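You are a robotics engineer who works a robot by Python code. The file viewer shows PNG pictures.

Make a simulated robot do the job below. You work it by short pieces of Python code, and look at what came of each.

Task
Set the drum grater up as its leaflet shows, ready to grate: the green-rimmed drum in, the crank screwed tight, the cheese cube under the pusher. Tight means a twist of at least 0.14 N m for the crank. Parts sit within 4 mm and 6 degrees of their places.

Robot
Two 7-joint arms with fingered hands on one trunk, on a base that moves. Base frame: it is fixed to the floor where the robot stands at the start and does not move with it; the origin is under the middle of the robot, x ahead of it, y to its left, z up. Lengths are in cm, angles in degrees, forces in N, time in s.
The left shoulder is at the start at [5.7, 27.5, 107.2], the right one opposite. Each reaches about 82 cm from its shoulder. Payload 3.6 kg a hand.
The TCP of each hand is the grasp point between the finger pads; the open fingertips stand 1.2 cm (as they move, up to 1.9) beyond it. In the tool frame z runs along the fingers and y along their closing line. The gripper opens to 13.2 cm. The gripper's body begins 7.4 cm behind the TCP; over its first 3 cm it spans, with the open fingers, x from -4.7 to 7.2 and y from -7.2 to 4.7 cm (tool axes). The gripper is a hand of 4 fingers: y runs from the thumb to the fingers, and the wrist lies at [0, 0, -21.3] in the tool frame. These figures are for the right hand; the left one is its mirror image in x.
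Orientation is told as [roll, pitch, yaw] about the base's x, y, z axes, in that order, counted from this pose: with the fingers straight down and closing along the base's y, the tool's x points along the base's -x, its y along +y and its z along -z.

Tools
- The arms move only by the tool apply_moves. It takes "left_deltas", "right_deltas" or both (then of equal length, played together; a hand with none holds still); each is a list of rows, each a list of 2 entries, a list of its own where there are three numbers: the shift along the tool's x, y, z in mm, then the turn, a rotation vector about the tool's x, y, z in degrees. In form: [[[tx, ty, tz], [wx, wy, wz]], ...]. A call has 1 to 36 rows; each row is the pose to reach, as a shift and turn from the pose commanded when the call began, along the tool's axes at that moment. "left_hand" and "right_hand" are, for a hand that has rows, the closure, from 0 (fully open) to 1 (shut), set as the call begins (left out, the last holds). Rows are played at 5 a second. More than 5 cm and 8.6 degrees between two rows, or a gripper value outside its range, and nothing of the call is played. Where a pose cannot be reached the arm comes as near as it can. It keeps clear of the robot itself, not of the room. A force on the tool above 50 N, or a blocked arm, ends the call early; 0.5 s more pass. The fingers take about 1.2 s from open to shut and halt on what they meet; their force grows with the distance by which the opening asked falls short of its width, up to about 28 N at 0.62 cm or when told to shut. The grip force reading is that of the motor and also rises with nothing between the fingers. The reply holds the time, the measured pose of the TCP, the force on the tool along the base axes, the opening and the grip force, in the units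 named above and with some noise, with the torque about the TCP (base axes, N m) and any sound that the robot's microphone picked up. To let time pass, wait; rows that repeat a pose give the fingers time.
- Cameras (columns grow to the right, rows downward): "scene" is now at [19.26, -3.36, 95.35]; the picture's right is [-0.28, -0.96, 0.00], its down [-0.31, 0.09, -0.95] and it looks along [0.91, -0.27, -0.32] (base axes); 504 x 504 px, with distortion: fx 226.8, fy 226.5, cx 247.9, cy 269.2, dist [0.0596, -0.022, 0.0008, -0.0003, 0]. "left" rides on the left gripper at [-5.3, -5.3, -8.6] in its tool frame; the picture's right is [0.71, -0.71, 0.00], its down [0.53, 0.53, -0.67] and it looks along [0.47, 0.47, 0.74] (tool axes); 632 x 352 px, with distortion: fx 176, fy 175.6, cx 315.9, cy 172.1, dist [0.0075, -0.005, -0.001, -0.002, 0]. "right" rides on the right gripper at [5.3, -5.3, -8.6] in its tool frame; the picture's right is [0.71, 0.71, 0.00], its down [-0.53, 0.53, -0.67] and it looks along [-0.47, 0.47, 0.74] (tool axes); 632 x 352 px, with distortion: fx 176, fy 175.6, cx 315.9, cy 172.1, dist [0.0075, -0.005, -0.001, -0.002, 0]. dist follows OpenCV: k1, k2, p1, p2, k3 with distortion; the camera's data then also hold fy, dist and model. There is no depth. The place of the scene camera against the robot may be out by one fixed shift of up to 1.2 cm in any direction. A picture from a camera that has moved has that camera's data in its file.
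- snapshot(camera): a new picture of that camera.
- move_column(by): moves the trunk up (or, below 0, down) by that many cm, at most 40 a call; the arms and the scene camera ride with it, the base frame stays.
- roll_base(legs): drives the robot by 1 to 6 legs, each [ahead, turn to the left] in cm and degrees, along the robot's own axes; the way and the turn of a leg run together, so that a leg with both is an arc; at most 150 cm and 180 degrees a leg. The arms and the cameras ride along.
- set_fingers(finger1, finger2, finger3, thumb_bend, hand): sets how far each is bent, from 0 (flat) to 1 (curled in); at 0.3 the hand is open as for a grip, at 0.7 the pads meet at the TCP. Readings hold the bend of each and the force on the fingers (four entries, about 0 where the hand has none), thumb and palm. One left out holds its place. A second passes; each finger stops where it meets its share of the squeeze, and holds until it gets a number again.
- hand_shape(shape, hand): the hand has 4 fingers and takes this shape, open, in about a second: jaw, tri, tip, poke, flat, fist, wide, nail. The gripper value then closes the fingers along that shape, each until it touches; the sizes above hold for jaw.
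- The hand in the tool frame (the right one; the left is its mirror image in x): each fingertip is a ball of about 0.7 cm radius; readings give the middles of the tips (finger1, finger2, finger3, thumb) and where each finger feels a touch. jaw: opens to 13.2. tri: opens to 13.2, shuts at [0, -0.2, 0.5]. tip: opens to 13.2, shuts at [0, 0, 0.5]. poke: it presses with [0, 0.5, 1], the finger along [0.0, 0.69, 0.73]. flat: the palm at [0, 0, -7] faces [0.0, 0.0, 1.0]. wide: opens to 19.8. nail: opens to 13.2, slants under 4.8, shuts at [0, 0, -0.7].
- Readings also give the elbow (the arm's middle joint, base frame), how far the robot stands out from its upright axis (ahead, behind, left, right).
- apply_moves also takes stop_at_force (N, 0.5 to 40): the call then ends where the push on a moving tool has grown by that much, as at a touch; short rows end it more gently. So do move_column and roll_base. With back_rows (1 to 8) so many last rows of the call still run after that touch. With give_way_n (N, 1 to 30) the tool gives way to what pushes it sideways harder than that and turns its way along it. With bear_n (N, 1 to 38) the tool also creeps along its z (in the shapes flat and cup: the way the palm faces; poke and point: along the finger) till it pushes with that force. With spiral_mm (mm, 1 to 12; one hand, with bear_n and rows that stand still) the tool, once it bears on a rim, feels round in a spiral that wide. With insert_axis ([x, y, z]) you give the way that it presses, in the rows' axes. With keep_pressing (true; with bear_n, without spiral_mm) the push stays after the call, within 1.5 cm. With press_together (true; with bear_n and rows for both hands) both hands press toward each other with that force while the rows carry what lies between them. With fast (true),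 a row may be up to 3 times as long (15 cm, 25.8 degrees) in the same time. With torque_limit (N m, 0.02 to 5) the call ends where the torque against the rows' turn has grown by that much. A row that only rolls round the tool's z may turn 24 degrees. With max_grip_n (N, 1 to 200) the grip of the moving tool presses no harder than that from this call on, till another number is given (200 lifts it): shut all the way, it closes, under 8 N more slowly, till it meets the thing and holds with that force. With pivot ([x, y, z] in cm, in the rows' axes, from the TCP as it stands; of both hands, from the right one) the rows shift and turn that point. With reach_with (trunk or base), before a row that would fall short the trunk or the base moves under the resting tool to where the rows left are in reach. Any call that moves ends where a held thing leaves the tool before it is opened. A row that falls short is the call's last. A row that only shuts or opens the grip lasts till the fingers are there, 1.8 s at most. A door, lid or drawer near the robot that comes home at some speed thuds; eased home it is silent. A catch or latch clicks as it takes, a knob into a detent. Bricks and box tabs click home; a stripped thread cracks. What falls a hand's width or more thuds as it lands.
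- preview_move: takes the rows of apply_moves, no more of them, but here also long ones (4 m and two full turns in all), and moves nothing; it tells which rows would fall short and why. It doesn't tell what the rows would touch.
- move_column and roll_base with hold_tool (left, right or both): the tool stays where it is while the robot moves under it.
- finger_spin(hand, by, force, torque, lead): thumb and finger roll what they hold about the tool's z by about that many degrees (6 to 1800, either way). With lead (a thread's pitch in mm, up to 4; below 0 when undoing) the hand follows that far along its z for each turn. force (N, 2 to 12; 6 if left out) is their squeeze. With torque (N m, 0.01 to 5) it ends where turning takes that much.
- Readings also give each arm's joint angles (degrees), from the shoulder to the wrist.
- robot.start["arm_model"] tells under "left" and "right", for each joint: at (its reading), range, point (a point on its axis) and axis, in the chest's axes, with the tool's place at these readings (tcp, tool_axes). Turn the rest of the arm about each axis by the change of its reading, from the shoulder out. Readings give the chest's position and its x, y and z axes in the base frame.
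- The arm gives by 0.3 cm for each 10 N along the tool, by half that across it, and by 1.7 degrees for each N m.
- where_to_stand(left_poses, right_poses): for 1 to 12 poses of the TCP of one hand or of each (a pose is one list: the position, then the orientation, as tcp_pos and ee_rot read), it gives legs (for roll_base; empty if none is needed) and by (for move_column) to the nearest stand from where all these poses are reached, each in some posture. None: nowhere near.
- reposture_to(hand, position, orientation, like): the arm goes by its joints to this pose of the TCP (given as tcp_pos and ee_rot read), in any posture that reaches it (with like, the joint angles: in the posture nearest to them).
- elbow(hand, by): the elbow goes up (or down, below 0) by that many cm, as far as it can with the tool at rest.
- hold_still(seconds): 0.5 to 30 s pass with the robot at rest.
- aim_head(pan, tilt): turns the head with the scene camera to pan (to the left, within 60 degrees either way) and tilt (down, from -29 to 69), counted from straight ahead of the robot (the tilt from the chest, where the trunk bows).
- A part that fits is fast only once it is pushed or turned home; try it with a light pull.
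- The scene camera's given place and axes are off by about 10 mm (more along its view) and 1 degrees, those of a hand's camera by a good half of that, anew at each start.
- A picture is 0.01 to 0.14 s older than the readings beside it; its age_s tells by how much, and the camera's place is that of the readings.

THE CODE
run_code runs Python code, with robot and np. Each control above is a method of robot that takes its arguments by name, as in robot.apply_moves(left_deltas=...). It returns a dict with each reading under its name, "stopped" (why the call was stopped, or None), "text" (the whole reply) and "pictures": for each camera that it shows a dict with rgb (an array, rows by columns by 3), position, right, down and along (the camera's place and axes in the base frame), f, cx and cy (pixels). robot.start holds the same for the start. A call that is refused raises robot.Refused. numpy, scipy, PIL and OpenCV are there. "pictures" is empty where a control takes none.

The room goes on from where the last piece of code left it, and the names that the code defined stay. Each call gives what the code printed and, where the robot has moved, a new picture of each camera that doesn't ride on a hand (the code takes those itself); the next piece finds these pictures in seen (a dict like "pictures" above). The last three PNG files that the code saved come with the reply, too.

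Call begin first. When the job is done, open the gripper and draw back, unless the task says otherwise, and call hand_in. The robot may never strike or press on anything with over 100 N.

Request:
begin()

```text
The code runs in /workdir/runs/start0.
time: 0.0
left_tcp_pos: [49.85, 24.1, 111.58]
left_ee_rot: [-0.1, 0.1, -0.1]
left_ft_force: [-1.0, -0.9, 0.7]
left_wrist_torque: [-0.02, 0.03, 0.0]
left_grip_width: 13.19
left_finger_force: 0.0
left_shape: jaw
left_bend: [0.3, 0.3, 0.3, 0.3]
left_finger forces: [0.0, 0.0, 0.0, 0.1, 0.0, 0.0]
left_fingertips: [[-7.2, 0.03, 0.44], [0.02, 7.24, 0.55], [7.27, 0.07, 0.44], [0.03, -7.28, 0.46]]
left_joint angles: [109.8, 56.5, -64.2, 74.9, -72.1, 115.2, -41.6]
left_elbow: [30.38, 41.53, 119.64]
right_tcp_pos: [42.49, -23.12, 103.47]
right_ee_rot: [0.0, 0.1, 0.0]
right_ft_force: [-0.2, 0.5, -0.7]
right_wrist_torque: [-0.03, -0.03, 0.0]
right_grip_width: 13.16
right_finger_force: 0.1
right_shape: jaw
right_bend: [0.3, 0.3, 0.3, 0.3]
right_finger forces: [0.0, 0.1, 0.1, 0.0, 0.0, 0.0]
right_fingertips: [[7.2, -0.04, 0.48], [-0.01, 7.16, 0.43], [-7.17, -0.01, 0.5], [0.02, -7.33, 0.47]]
right_joint angles: [89.0, 60.1, -44.9, 104.8, 105.9, -115.2, -20.9]
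right_elbow: [30.33, -45.84, 111.88]
trunk travel left (down, up): [-32.5, 35.1]
robot x, y, heading: [-0.2, 0.02, -0.1]
stands out: [57.9, 25.0, 48.5, 53.3]
chest position: [1.67, -0.16, 104.82]
chest axes: [[0.9969, 0.0, -0.0789], [0.0, 1.0, 0.0], [0.0789, 0.0, 0.9969]]
head pan, tilt: [-16.4, 18.6]
at 0 s; pictures: scene
```

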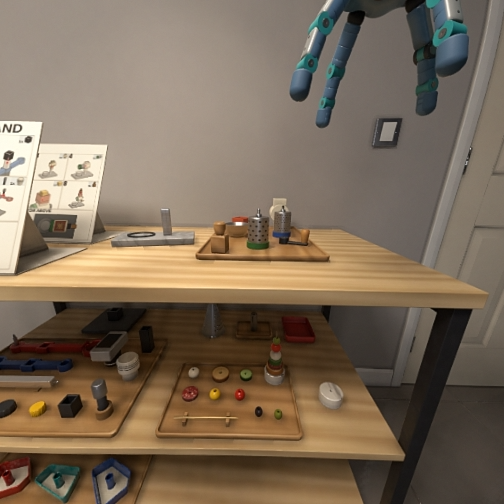

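```python
from PIL import Image
import cv2
print(robot.start.keys())
print(robot.start['arm_model'])
def save(p,name,scale=1):
    im=Image.fromarray(p['rgb'].astype(np.uint8))
    if scale!=1: im=im.resize((int(im.width*scale),int(im.height*scale)),Image.LANCZOS)
    im.save(name)
r=robot.snapshot(camera='left'); print(r.keys()); print({k:v for k,v in r['pictures']['left'].items() if k!='rgb'}); save(r['pictures']['left'],'l.png',2)
r=robot.snapshot(camera='right'); save(r['pictures']['right'],'r.png',2)
r=robot.aim_head(pan=15,tilt=15); print(r['text'])
r=robot.snapshot(camera='scene'); save(r['pictures']['scene'],'s.png',2)
```

```text
dict_keys(['stopped', 'text', 'time', 'left_tcp_pos', 'left_ee_rot', 'left_ft_force', 'left_wrist_torque', 'left_grip_width', 'left_finger_force', 'left_shape', 'left_bend', 'left_finger forces', 'left_fingertips', 'left_joint angles', 'left_elbow', 'right_tcp_pos', 'right_ee_rot', 'right_ft_force', 'right_wrist_torque', 'right_grip_width', 'right_finger_force', 'right_shape', 'right_bend', 'right_finger forces', 'right_fingertips', 'right_joint angles', 'right_elbow', 'trunk travel left (down, up)', 'robot x, y, heading', 'stands out', 'chest position', 'chest axes', 'head pan, tilt', 'pictures', 'arm_model'])
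{'left': {'at': [109.83, 56.53, -64.22, 74.87, -72.08, 115.21, -41.62], 'range': [[-66.0, 170.0], [-23.0, 147.0], [-147.0, 147.0], [2.0, 144.0], [-164.0, 164.0], [-115.0, 115.0], [-172.0, 172.0]], 'point': [[1.88, 21.46, 0.14], [3.77, 27.47, 2.72], [10.57, 32.41, 6.82], [27.59, 41.48, 17.49], [34.55, 37.38, 22.79], [45.62, 24.13, 32.04], [46.06, 24.13, 26.56]], 'axis': [[0.0003, -0.9553, -0.2955], [-0.3402, -0.278, 0.8983], [-0.7271, -0.5281, -0.4388], [0.5657, -0.0986, -0.8187], [-0.5654, 0.6763, -0.4721], [0.7452, 0.6642, 0.059], [-0.079, 0.0, 0.9969]], 'slides': [False, False, False, False, False, False, False], 'tcp': [47.3, 24.13, 10.82], 'tool_axes': [[-0.9969, 0.0001, -0.079], [0.0001, 1.0, 0.0], [0.079, 0.0, -0.9969]]}, 'right': {'at': [89.01, 60.09, -44.93, 104.81, 105.95, -115.21, -20.95], 'range': [[-66.0, 170.0], [-23.0, 147.0], [-147.0, 147.0], [2.0, 144.0], [-164.0, 164.0], [-115.0, 115.0], [-172.0, 172.0]], 'point': [[1.88, -21.46, 0.14], [3.89, -27.68, 2.03], [10.74, -33.8, 3.81], [28.17, -46.04, 9.46], [33.26, -39.58, 14.53], [38.92, -23.03, 23.35], [39.35, -23.03, 17.87]], 'axis': [[-0.0003, -0.9553, 0.2955], [-0.0162, -0.2955, -0.9552], [0.7322, -0.6541, 0.1899], [-0.4706, -0.2843, 0.8353], [0.2889, 0.8449, 0.4503], [0.9309, -0.3576, 0.0738], [0.0791, 0.0001, -0.9969]], 'slides': [False, False, False, False, False, False, False], 'tcp': [40.6, -23.03, 2.13], 'tool_axes': [[-0.9969, 0.0002, -0.0791], [0.0002, 1.0, 0.0001], [0.0791, 0.0001, -0.9969]]}}
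dict_keys(['stopped', 'text', 'taken', 'pictures'])
{'position': array([ 55.  ,  18.71, 120.18]), 'right': array([-0.7073, -0.7069,  0.0009]), 'down': array([-0.5246,  0.5259,  0.6695]), 'along': array([-0.4738,  0.4731, -0.7428]), 'f': 176.0, 'cx': 315.9, 'cy': 172.1, 'fy': 175.6, 'dist': array([ 0.0075, -0.005 , -0.001 , -0.002 ,  0.    ]), 'model': 'radial', 'age_s': 0.037}
time: 1.4
left_tcp_pos: [49.86, 24.07, 111.56]
left_ee_rot: [-0.1, 0.1, -0.1]
left_ft_force: [0.1, 0.5, -0.7]
left_wrist_torque: [-0.01, -0.01, -0.01]
left_grip_width: 13.19
left_finger_force: 0.1
left_shape: jaw
left_bend: [0.3, 0.3, 0.3, 0.3]
left_finger forces: [0.1, 0.0, 0.0, 0.0, 0.1, 0.0]
left_fingertips: [[-7.2, 0.03, 0.44], [0.02, 7.24, 0.55], [7.27, 0.07, 0.44], [0.03, -7.28, 0.46]]
left_joint angles: [109.8, 56.4, -64.2, 74.8, -72.1, 115.2, -41.6]
left_elbow: [30.79, 41.36, 119.96]
right_tcp_pos: [42.51, -23.1, 103.48]
right_ee_rot: [0.0, 0.1, 0.0]
right_ft_force: [-0.2, -0.7, 0.3]
right_wrist_torque: [0.01, 0.0, -0.01]
right_grip_width: 13.16
right_finger_force: 0.1
right_shape: jaw
right_bend: [0.3, 0.3, 0.3, 0.3]
right_finger forces: [0.0, 0.0, 0.1, 0.0, 0.0, 0.0]
right_fingertips: [[7.2, -0.04, 0.48], [-0.01, 7.16, 0.43], [-7.17, -0.01, 0.5], [0.02, -7.33, 0.47]]
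right_joint angles: [89.0, 60.0, -45.0, 104.7, 106.0, -115.3, -21.0]
right_elbow: [30.33, -45.84, 111.88]
trunk travel left (down, up): [-32.5, 35.1]
robot x, y, heading: [-0.2, 0.02, -0.1]
stands out: [57.9, 25.0, 48.4, 53.3]
chest position: [1.67, -0.16, 104.82]
chest axes: [[0.9969, 0.0, -0.0789], [0.0, 1.0, 0.0], [0.0789, 0.0, 0.9969]]
head pan, tilt: [14.9, 14.9]
at 1 s; pictures: scene, l.png, r.png, s.png
```

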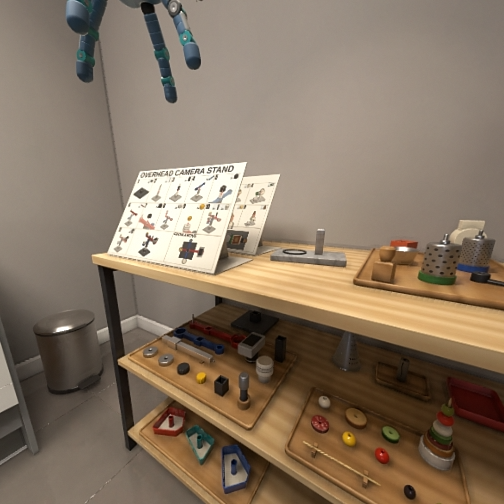

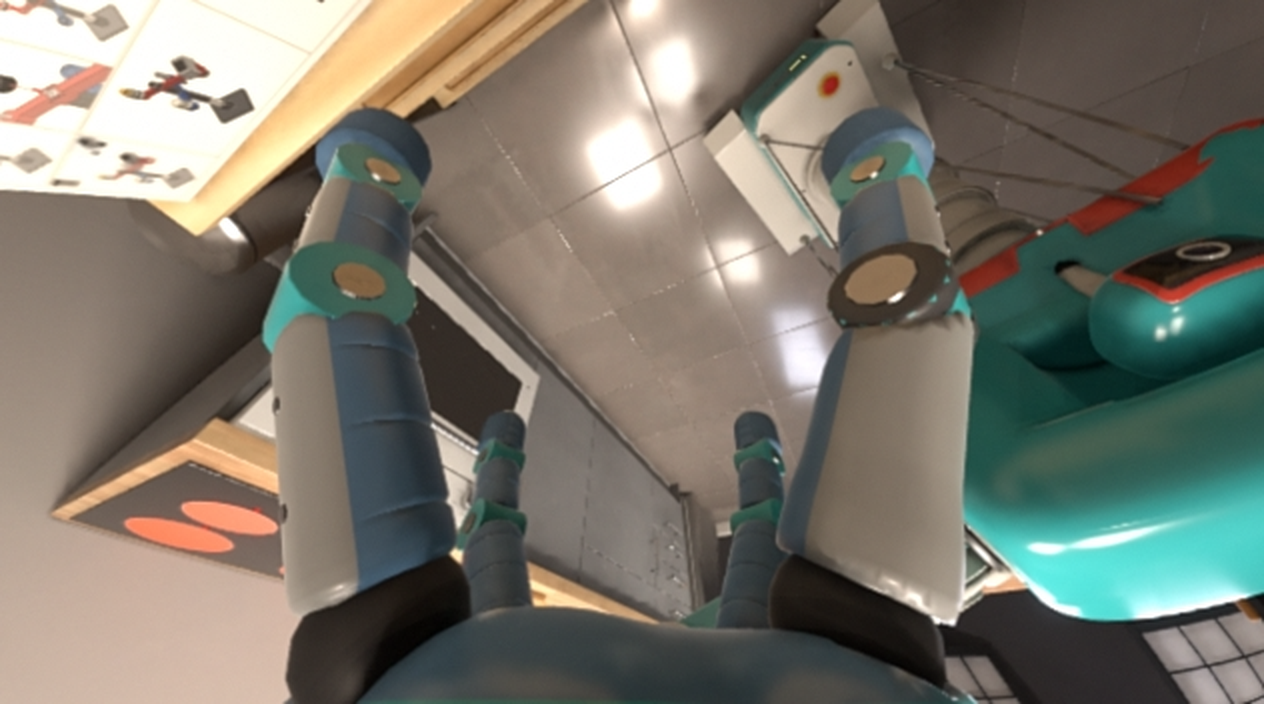

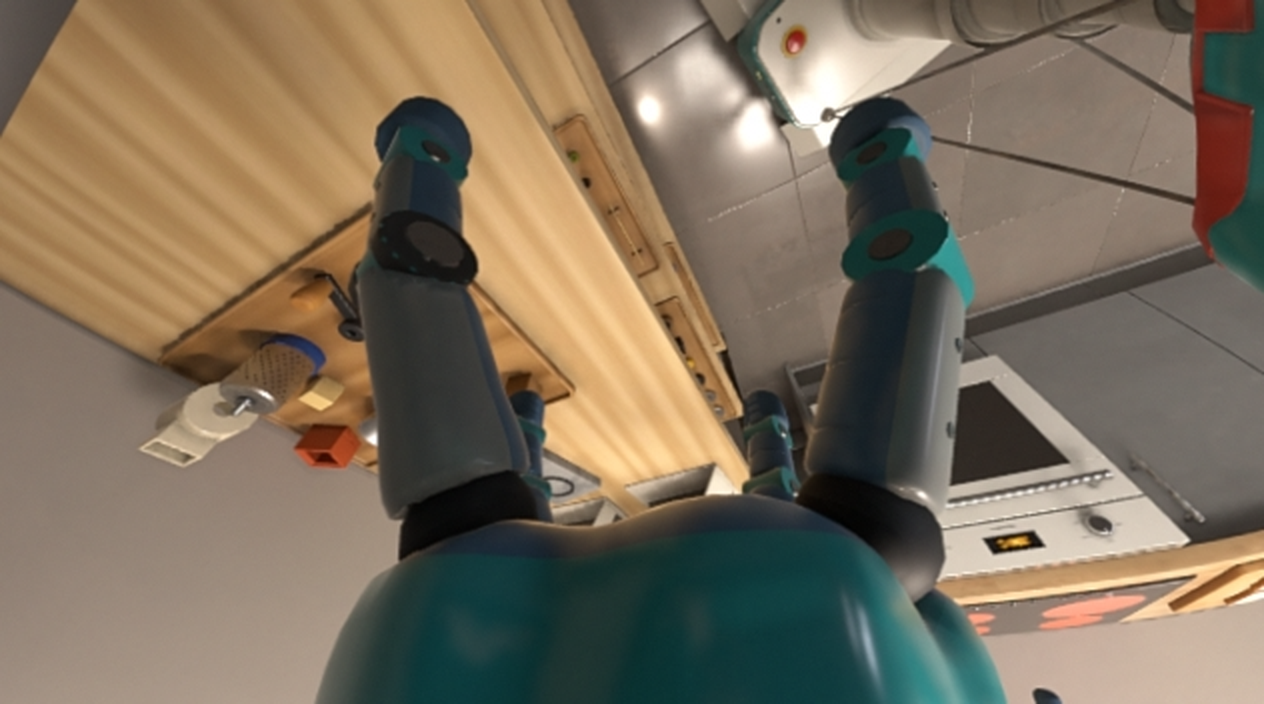

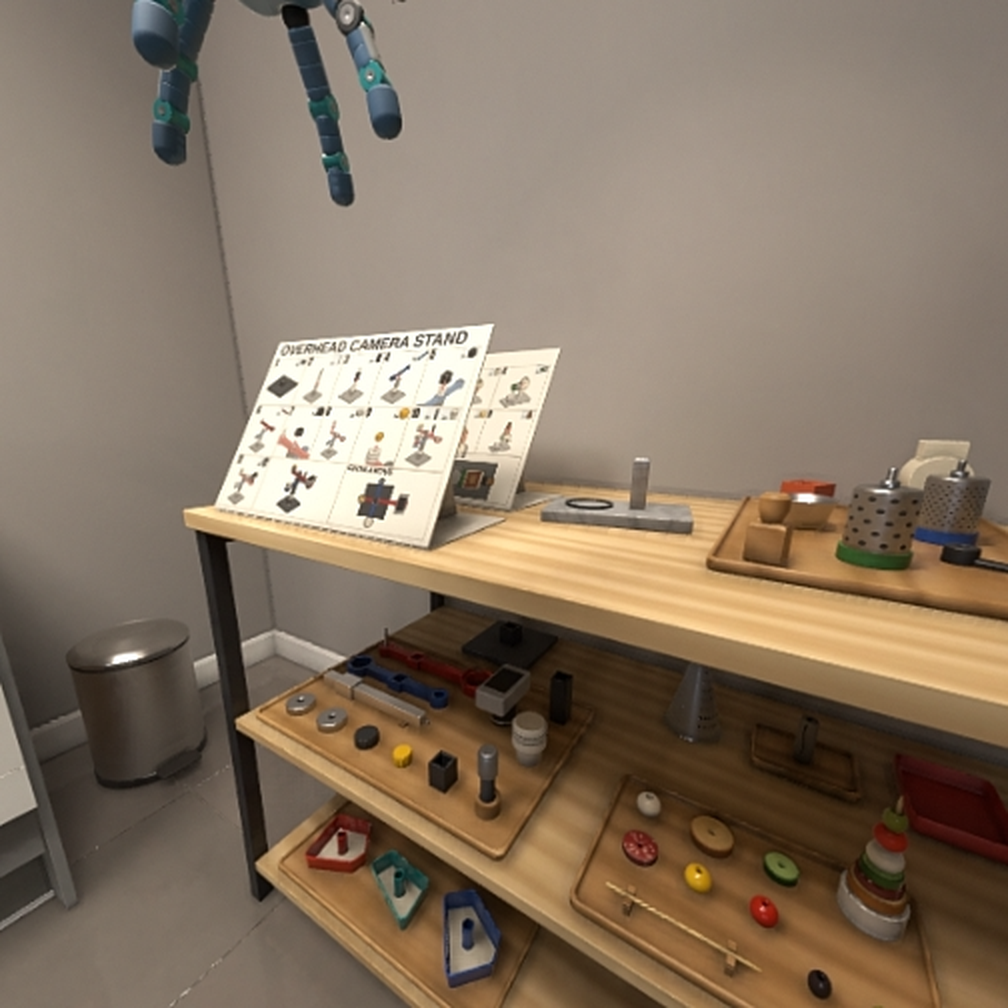

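```python
import pickle, json
from scipy.spatial.transform import Rotation as Rot
PICS={}
def snap(cam,name=None,scale=2):
    p=robot.snapshot(camera=cam)['pictures'][cam]
    if name:
        PICS[name]=p
        save(p,name+'.png',scale)
    return p
def KD(p):
    K=np.array([[p['f'],0,p['cx']],[0,p.get('fy',p['f']),p['cy']],[0,0,1]]);return K,np.array(p.get('dist',np.zeros(5)),float)
def ray(p,u,v):
    K,D=KD(p)
    x,y=cv2.undistortPointsIter(np.array([[[u,v]]],float),K,D,None,None,(3,50,1e-9))[0,0]
    d=x*np.array(p['right'])+y*np.array(p['down'])+np.array(p['along'])
    return np.array(p['position'],float),d/np.linalg.norm(d)
def onz(p,u,v,z):
    o,d=ray(p,u,v);return o+d*(z-o[2])/d[2]
def proj(p,X):
    X=np.atleast_2d(np.array(X,float))-np.array(p['position'])
    C=np.stack([X@np.array(p['right']),X@np.array(p['down']),X@np.array(p['along'])],1)
    K,D=KD(p)
    return cv2.projectPoints(C,np.zeros(3),np.zeros(3),K,D)[0][:,0]
def tri(obs):
    A=np.zeros((3,3));b=np.zeros(3);rs=[]
    for p,u,v in obs:
        o,d=ray(p,u,v);M=np.eye(3)-np.outer(d,d);A+=M;b+=M@o;rs.append((o,M))
    X=np.linalg.solve(A,b)
    return X,[round(float(np.linalg.norm(M@(X-o))),2) for o,M in rs]
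def crop(p,box,name,scale=4,grid=0):
    from PIL import ImageDraw
    im=Image.fromarray(p['rgb'].astype(np.uint8)).crop(box)
    im=im.resize((im.width*scale,im.height*scale),Image.BICUBIC)
    if grid:
        d=ImageDraw.Draw(im)
        for x in range((box[0]//grid+1)*grid,box[2],grid):
            X=(x-box[0]+.5)*scale; d.line([X,0,X,8],fill=(255,0,255)); d.text((X+2,8),str(x),fill=(255,0,255))
        for y in range((box[1]//grid+1)*grid,box[3],grid):
            Y=(y-box[1]+.5)*scale; d.line([0,Y,8,Y],fill=(255,0,255)); d.text((10,Y-5),str(y),fill=(255,0,255))
    im.save(name)
robot.aim_head(pan=-5,tilt=18)
snap('scene','s0')
r=robot.move_column(by=25); print(r['text'])
robot.aim_head(pan=-5,tilt=35)
p=snap('scene','s1'); print({k:v for k,v in p.items() if k!='rgb'})
```

```text
time: 6.3
left_tcp_pos: [50.01, 24.18, 136.45]
left_ee_rot: [0.0, 0.0, 0.0]
left_ft_force: [-0.8, 0.1, -0.3]
left_wrist_torque: [0.02, -0.03, 0.0]
left_grip_width: 13.19
left_finger_force: 0.1
left_shape: jaw
left_bend: [0.3, 0.3, 0.3, 0.3]
left_finger forces: [0.0, 0.1, 0.0, 0.1, 0.0, 0.0]
left_fingertips: [[-7.2, 0.03, 0.44], [0.02, 7.24, 0.55], [7.27, 0.07, 0.44], [0.03, -7.28, 0.46]]
left_joint angles: [105.8, 52.9, -64.7, 69.6, -74.2, 115.0, -45.1]
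left_elbow: [29.58, 40.28, 144.95]
right_tcp_pos: [42.45, -23.06, 128.39]
right_ee_rot: [0.0, 0.2, 0.0]
right_ft_force: [0.1, 0.8, 0.3]
right_wrist_torque: [0.02, 0.0, 0.03]
right_grip_width: 13.16
right_finger_force: 0.0
right_shape: jaw
right_bend: [0.3, 0.3, 0.3, 0.3]
right_finger forces: [0.0, 0.0, 0.1, 0.0, 0.1, 0.0]
right_fingertips: [[7.2, -0.04, 0.48], [-0.01, 7.16, 0.43], [-7.17, -0.01, 0.5], [0.02, -7.33, 0.47]]
right_joint angles: [85.4, 57.4, -46.2, 100.8, 103.8, -115.3, -24.0]
right_elbow: [29.21, -45.48, 137.15]
trunk travel left (down, up): [-57.5, 10.1]
robot x, y, heading: [-0.2, 0.02, -0.1]
stands out: [58.0, 25.0, 47.3, 52.8]
chest position: [0.3, 0.08, 129.48]
chest axes: [[1.0, 0.0, -0.0038], [0.0, 1.0, 0.0], [0.0038, 0.0, 1.0]]
head pan, tilt: [-4.9, 18.1]
{'position': array([ 18.6 ,  -0.94, 117.41]), 'right': array([-8.550e-02, -9.963e-01,  1.000e-04]), 'down': array([-0.5733,  0.0491, -0.8179]), 'along': array([ 0.8149, -0.07  , -0.5754]), 'f': 226.8, 'cx': 247.9, 'cy': 269.2, 'fy': 226.5, 'dist': array([ 0.0596, -0.022 ,  0.0008, -0.0003,  0.    ]), 'model': 'radial', 'age_s': 0.05}
at 7 s; pictures: scene, s0.png, s1.png
```

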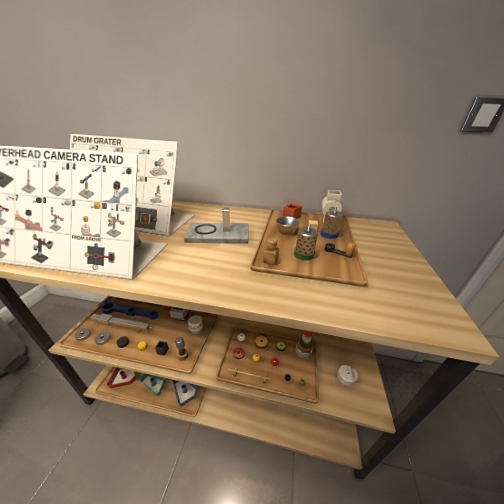

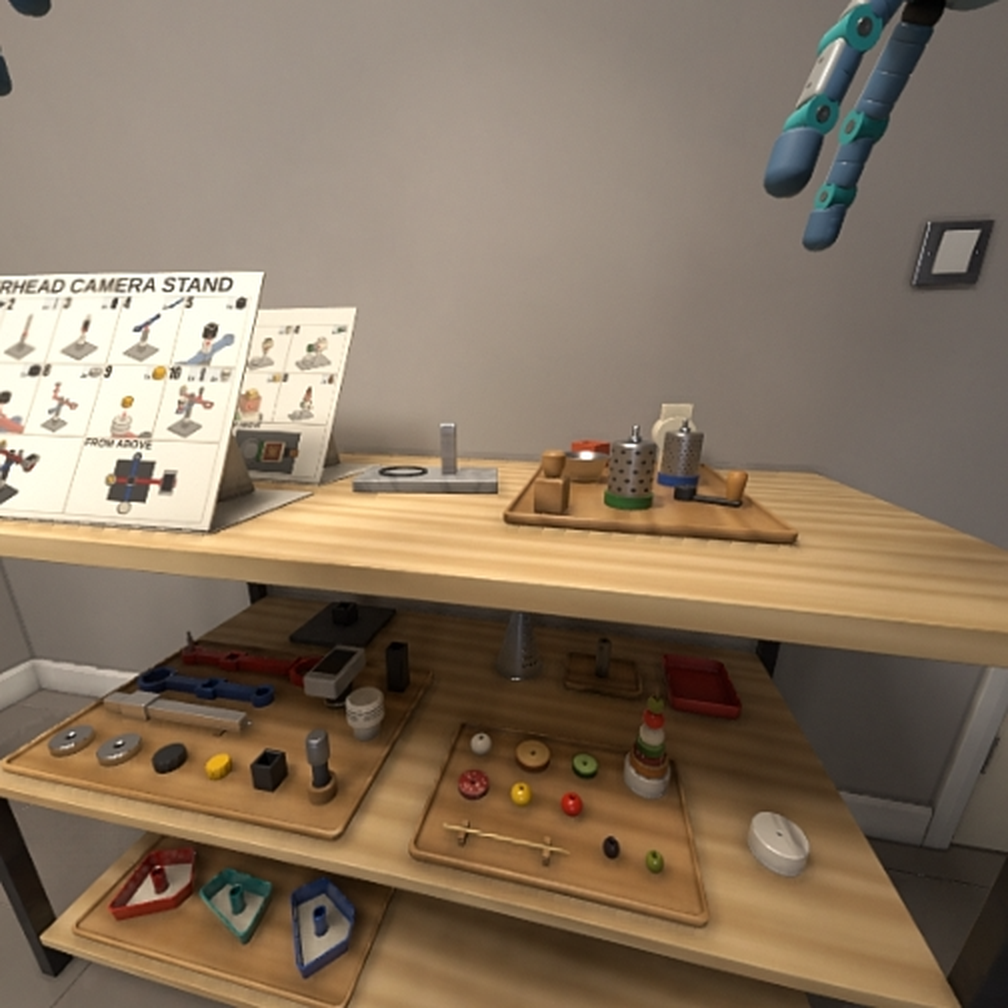

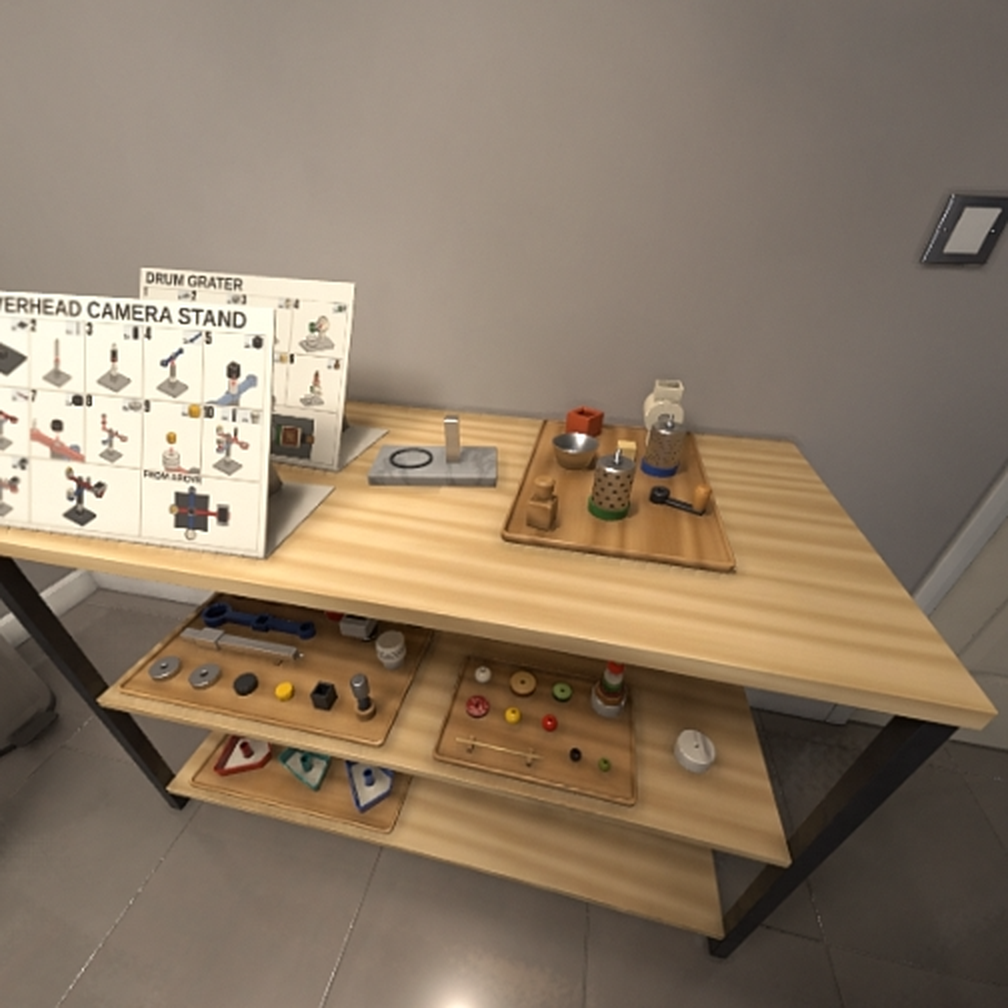

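```python
s0,s1=PICS['s0'],PICS['s1']
def T2(a,b,n):
    X,e=tri([(s0,(a[0]-.5)/2,(a[1]-.5)/2),(s1,(b[0]-.5)/2,(b[1]-.5)/2)]);print(n,X.round(1),e)
T2((503,519),(501,538),'tray FL')
T2((797,538),(735,569),'tray FR')
T2((448,423),(451,416),'post top')
T2((355,308),(354,283),'leaflet TR')
T2((265,272),(274,308),'other TR')
T2((209,529),(264,557),'other BR')
T2((322,481),(337,469),'leaflet BR')
T2((815,470),(790,440),'table BR')
T2((636,426),(618,450),'green shaft')
T2((687,421),(670,416),'blue shaft')
T2((353,481),(368,476),'base FL top')
T2((498,483),(497,478),'base FR top')
for n,uv in dict(FR=(997,711),FL=(0,556),LTL=(140,268)).items(): print(n,onz(s1,uv[0]/2,uv[1]/2,83).round(1))
crop(s1,(150,170,390,300),'c1.png',5)
crop(s0,(160,180,410,290),'c0.png',5)
```

```text
tray FL [69.7 -6.  81.4] [0.05, 0.05]
tray FR [ 60.7 -34.5  81.3] [0.01, 0.01]
post top [92.6  0.2 90.6] [0.01, 0.01]
leaflet TR [106.4  15.  108.2] [0.12, 0.12]
other TR [ 82.3  20.4 108.1] [0.03, 0.03]
other BR [68.  24.7 81.5] [0.02, 0.02]
leaflet BR [92.3 20.2 81.9] [0.18, 0.18]
table BR [ 98.3 -65.4  81.2] [0.21, 0.21]
green shaft [ 75.5 -22.8  91.2] [0.13, 0.13]
blue shaft [ 88.3 -35.5  90.9] [0.24, 0.24]
base FL top [87.5 14.3 82.7] [0.04, 0.04]
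base FR top [85.4 -6.9 82.5] [0.06, 0.06]
FR [ 38.9 -44.7  83. ]
FL [68.8 54.7 83. ]
LTL [421.4 217.4  83. ]
at 7 s; pictures: c1.png, c0.png
```

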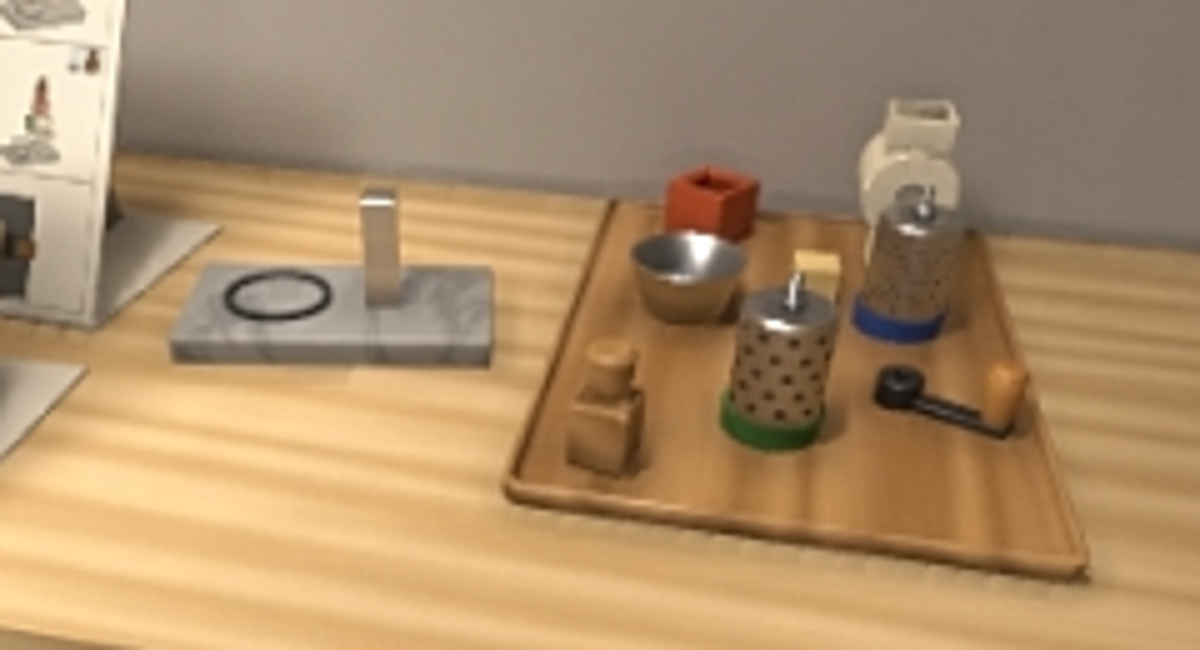

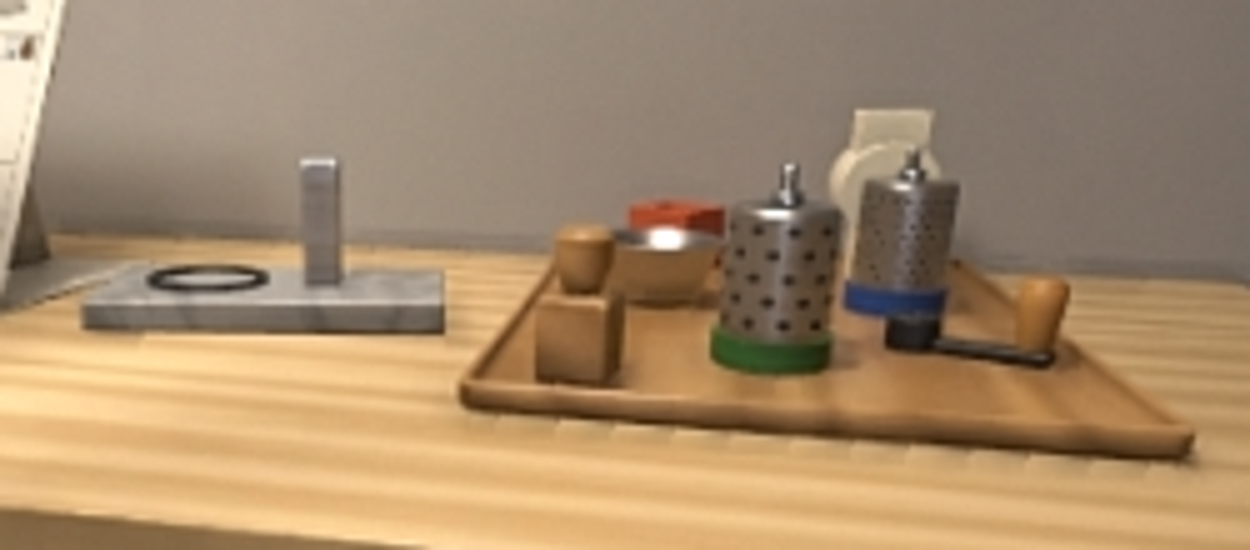

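```python
R0=np.diag([-1.,1,-1])
def e2R(e): return Rot.from_euler('xyz',e,degrees=True).as_matrix()@R0
def R2e(R): return Rot.from_matrix(R@R0.T).as_euler('xyz',degrees=True)
LAST={}
def upd(r):
    if 'left_tcp_pos' in r: LAST.clear(); LAST.update(r)
    return r
def read(): return upd(robot.hold_still(seconds=0.5))
def pose(h): return np.array(LAST[h+'_tcp_pos'],float), e2R(LAST[h+'_ee_rot'])
def brief(h=None,r=None):
    r=r or LAST
    for hh in ([h] if h else ['left','right']):
        print(hh,'pos',r[hh+'_tcp_pos'],'rot',r[hh+'_ee_rot'],'F',r[hh+'_ft_force'],'T',r[hh+'_wrist_torque'],'w',r[hh+'_grip_width'],'gf',r[hh+'_finger_force'],'ff',r[hh+'_finger forces'],'q',r[hh+'_joint angles'])
    if r.get('stopped'): print('STOPPED:',r['stopped'])
    extra=[k for k in r if k not in robot.start]
    for k in extra: print(' ',k,':',r[k])
read()
E=[onz(s1,u/2,v/2,80.7) for u,v in [(997,711),(500,634),(0,556)]]
print(np.round(E,1)); d=E[2]-E[0]; print(np.degrees(np.arctan2(-d[0],d[1])))
for n,uv in dict(BR=(790,440),BL=(350,401),housing=(660,440),hopper=(583,437),bowl=(575,465),cheese=(627,460),pusher=(541,525),green=(608,510),blue=(659,470),hub=(659,502),knob=(698,512),ring=(411,457),post=(452,460)).items(): print(n,onz(s1,uv[0]/2,uv[1]/2,81).round(1))
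pl=snap('left','l'); pr=snap('right','r')
robot.aim_head(pan=0,tilt=69); snap('scene','s2')
```

```text
[[ 40.2 -47.6  80.7]
 [ 52.7  -4.3  80.7]
 [ 72.2  58.4  80.7]]
-16.788919665438545
BR [ 98.7 -65.7  81. ]
BL [130.6  24.7  81. ]
housing [101.4 -40.9  81. ]
hopper [104.4 -26.1  81. ]
bowl [ 91.9 -21.6  81. ]
cheese [ 93.1 -31.5  81. ]
pusher [ 73.  -12.2  81. ]
green [ 76.2 -23.1  81. ]
blue [ 88.6 -35.8  81. ]
hub [ 77.9 -31.6  81. ]
knob [ 74.5 -36.3  81. ]
ring [97.8  8.1 81. ]
post [95.9  0.5 81. ]
at 9 s; pictures: scene, l.png, r.png, s2.png
```

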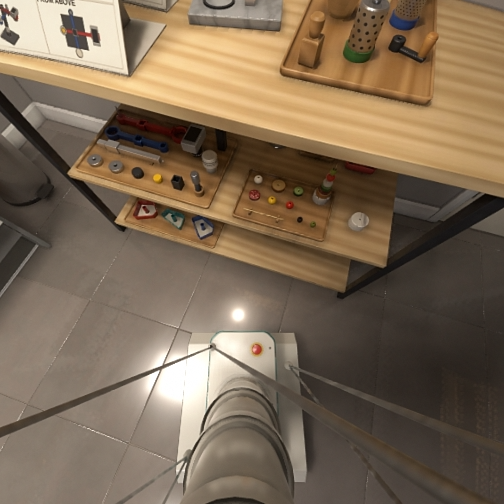

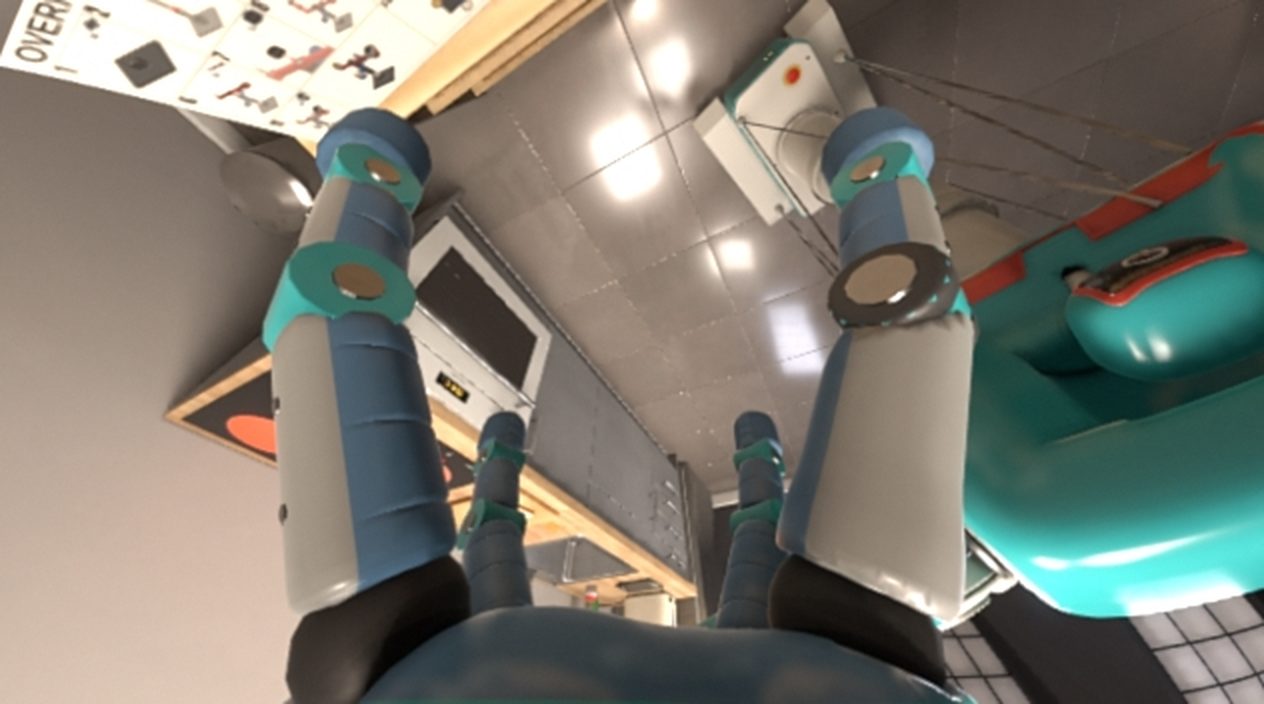

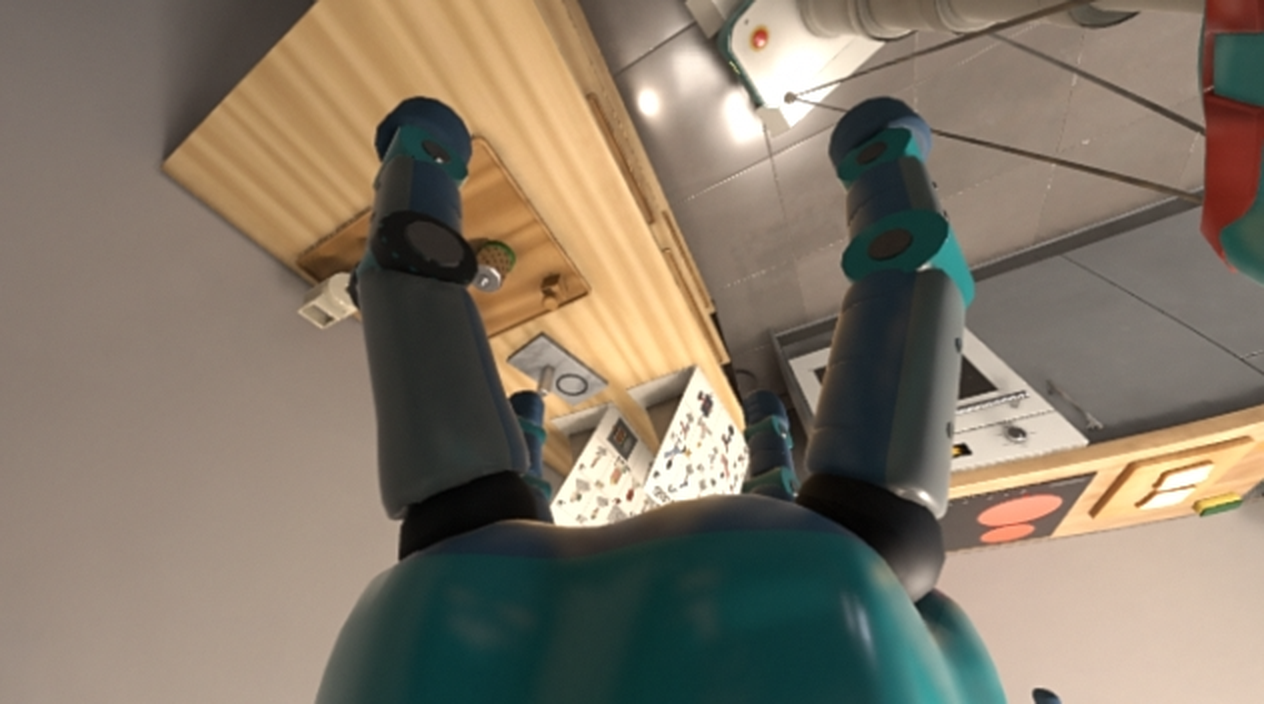

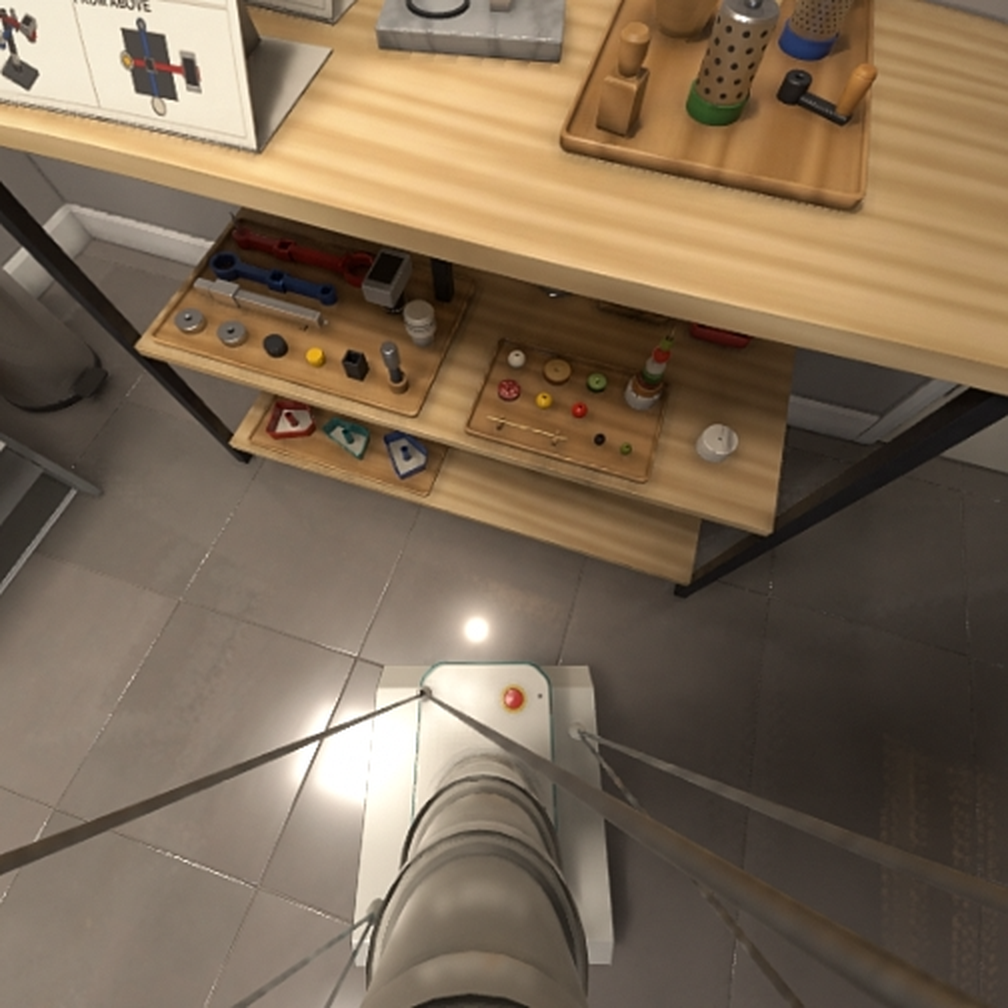

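```python
s2=PICS['s2']
for z in (15,20,25,30): print(z,onz(s2,486/2,662/2,z).round(1),onz(s2,590/2,666/2,z).round(1))
print(onz(s2,680/2,597/2,0),onz(s2,245/2,462/2,0))
TH=-16.8
nT=np.array([np.cos(np.radians(TH)),np.sin(np.radians(TH)),0]); tT=np.array([-nT[1],nT[0],0])
def W(a,b,z): return nT*(a+51.7)+tT*b+np.array([0,0,z])
def Tb(X): X=np.array(X); return np.array([X@nT-51.7,X@tT,X[2]])
print(Tb(onz(s2,680/2,597/2,0)),Tb(onz(s2,245/2,462/2,0)))
robot.aim_head(pan=0,tilt=50)
r=upd(robot.roll_base(legs=[[0,35.2],[19,0],[0,-52],[9,0]])); print(r['stopped'],r['robot x, y, heading'],Tb([*r['robot x, y, heading'][:2],0]))
robot.aim_head(pan=0,tilt=69); snap('scene','s3')
robot.aim_head(pan=0,tilt=35); snap('scene','s4')
robot.aim_head(pan=40,tilt=25); snap('scene','s5')
```

```text
15 [24.5  2.  15. ] [ 23.7 -19.4  15. ]
20 [24.   1.9 20. ] [ 23.3 -18.4  20. ]
25 [23.4  1.8 25. ] [ 22.8 -17.4  25. ]
30 [22.9  1.7 30. ] [ 22.3 -16.4  30. ]
[ 42.02313923 -46.07669071   0.        ] [8.07044370e+01 6.98559393e+01 1.42108547e-14]
[  1.84719925 -31.96409095   0.        ] [5.36934344e+00 9.02006012e+01 1.42108547e-14]
None [24.51, 10.1, -16.9] [-31.15532026  16.75309627   0.        ]
at 22 s; pictures: scene, s3.png, s4.png, s5.png
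```

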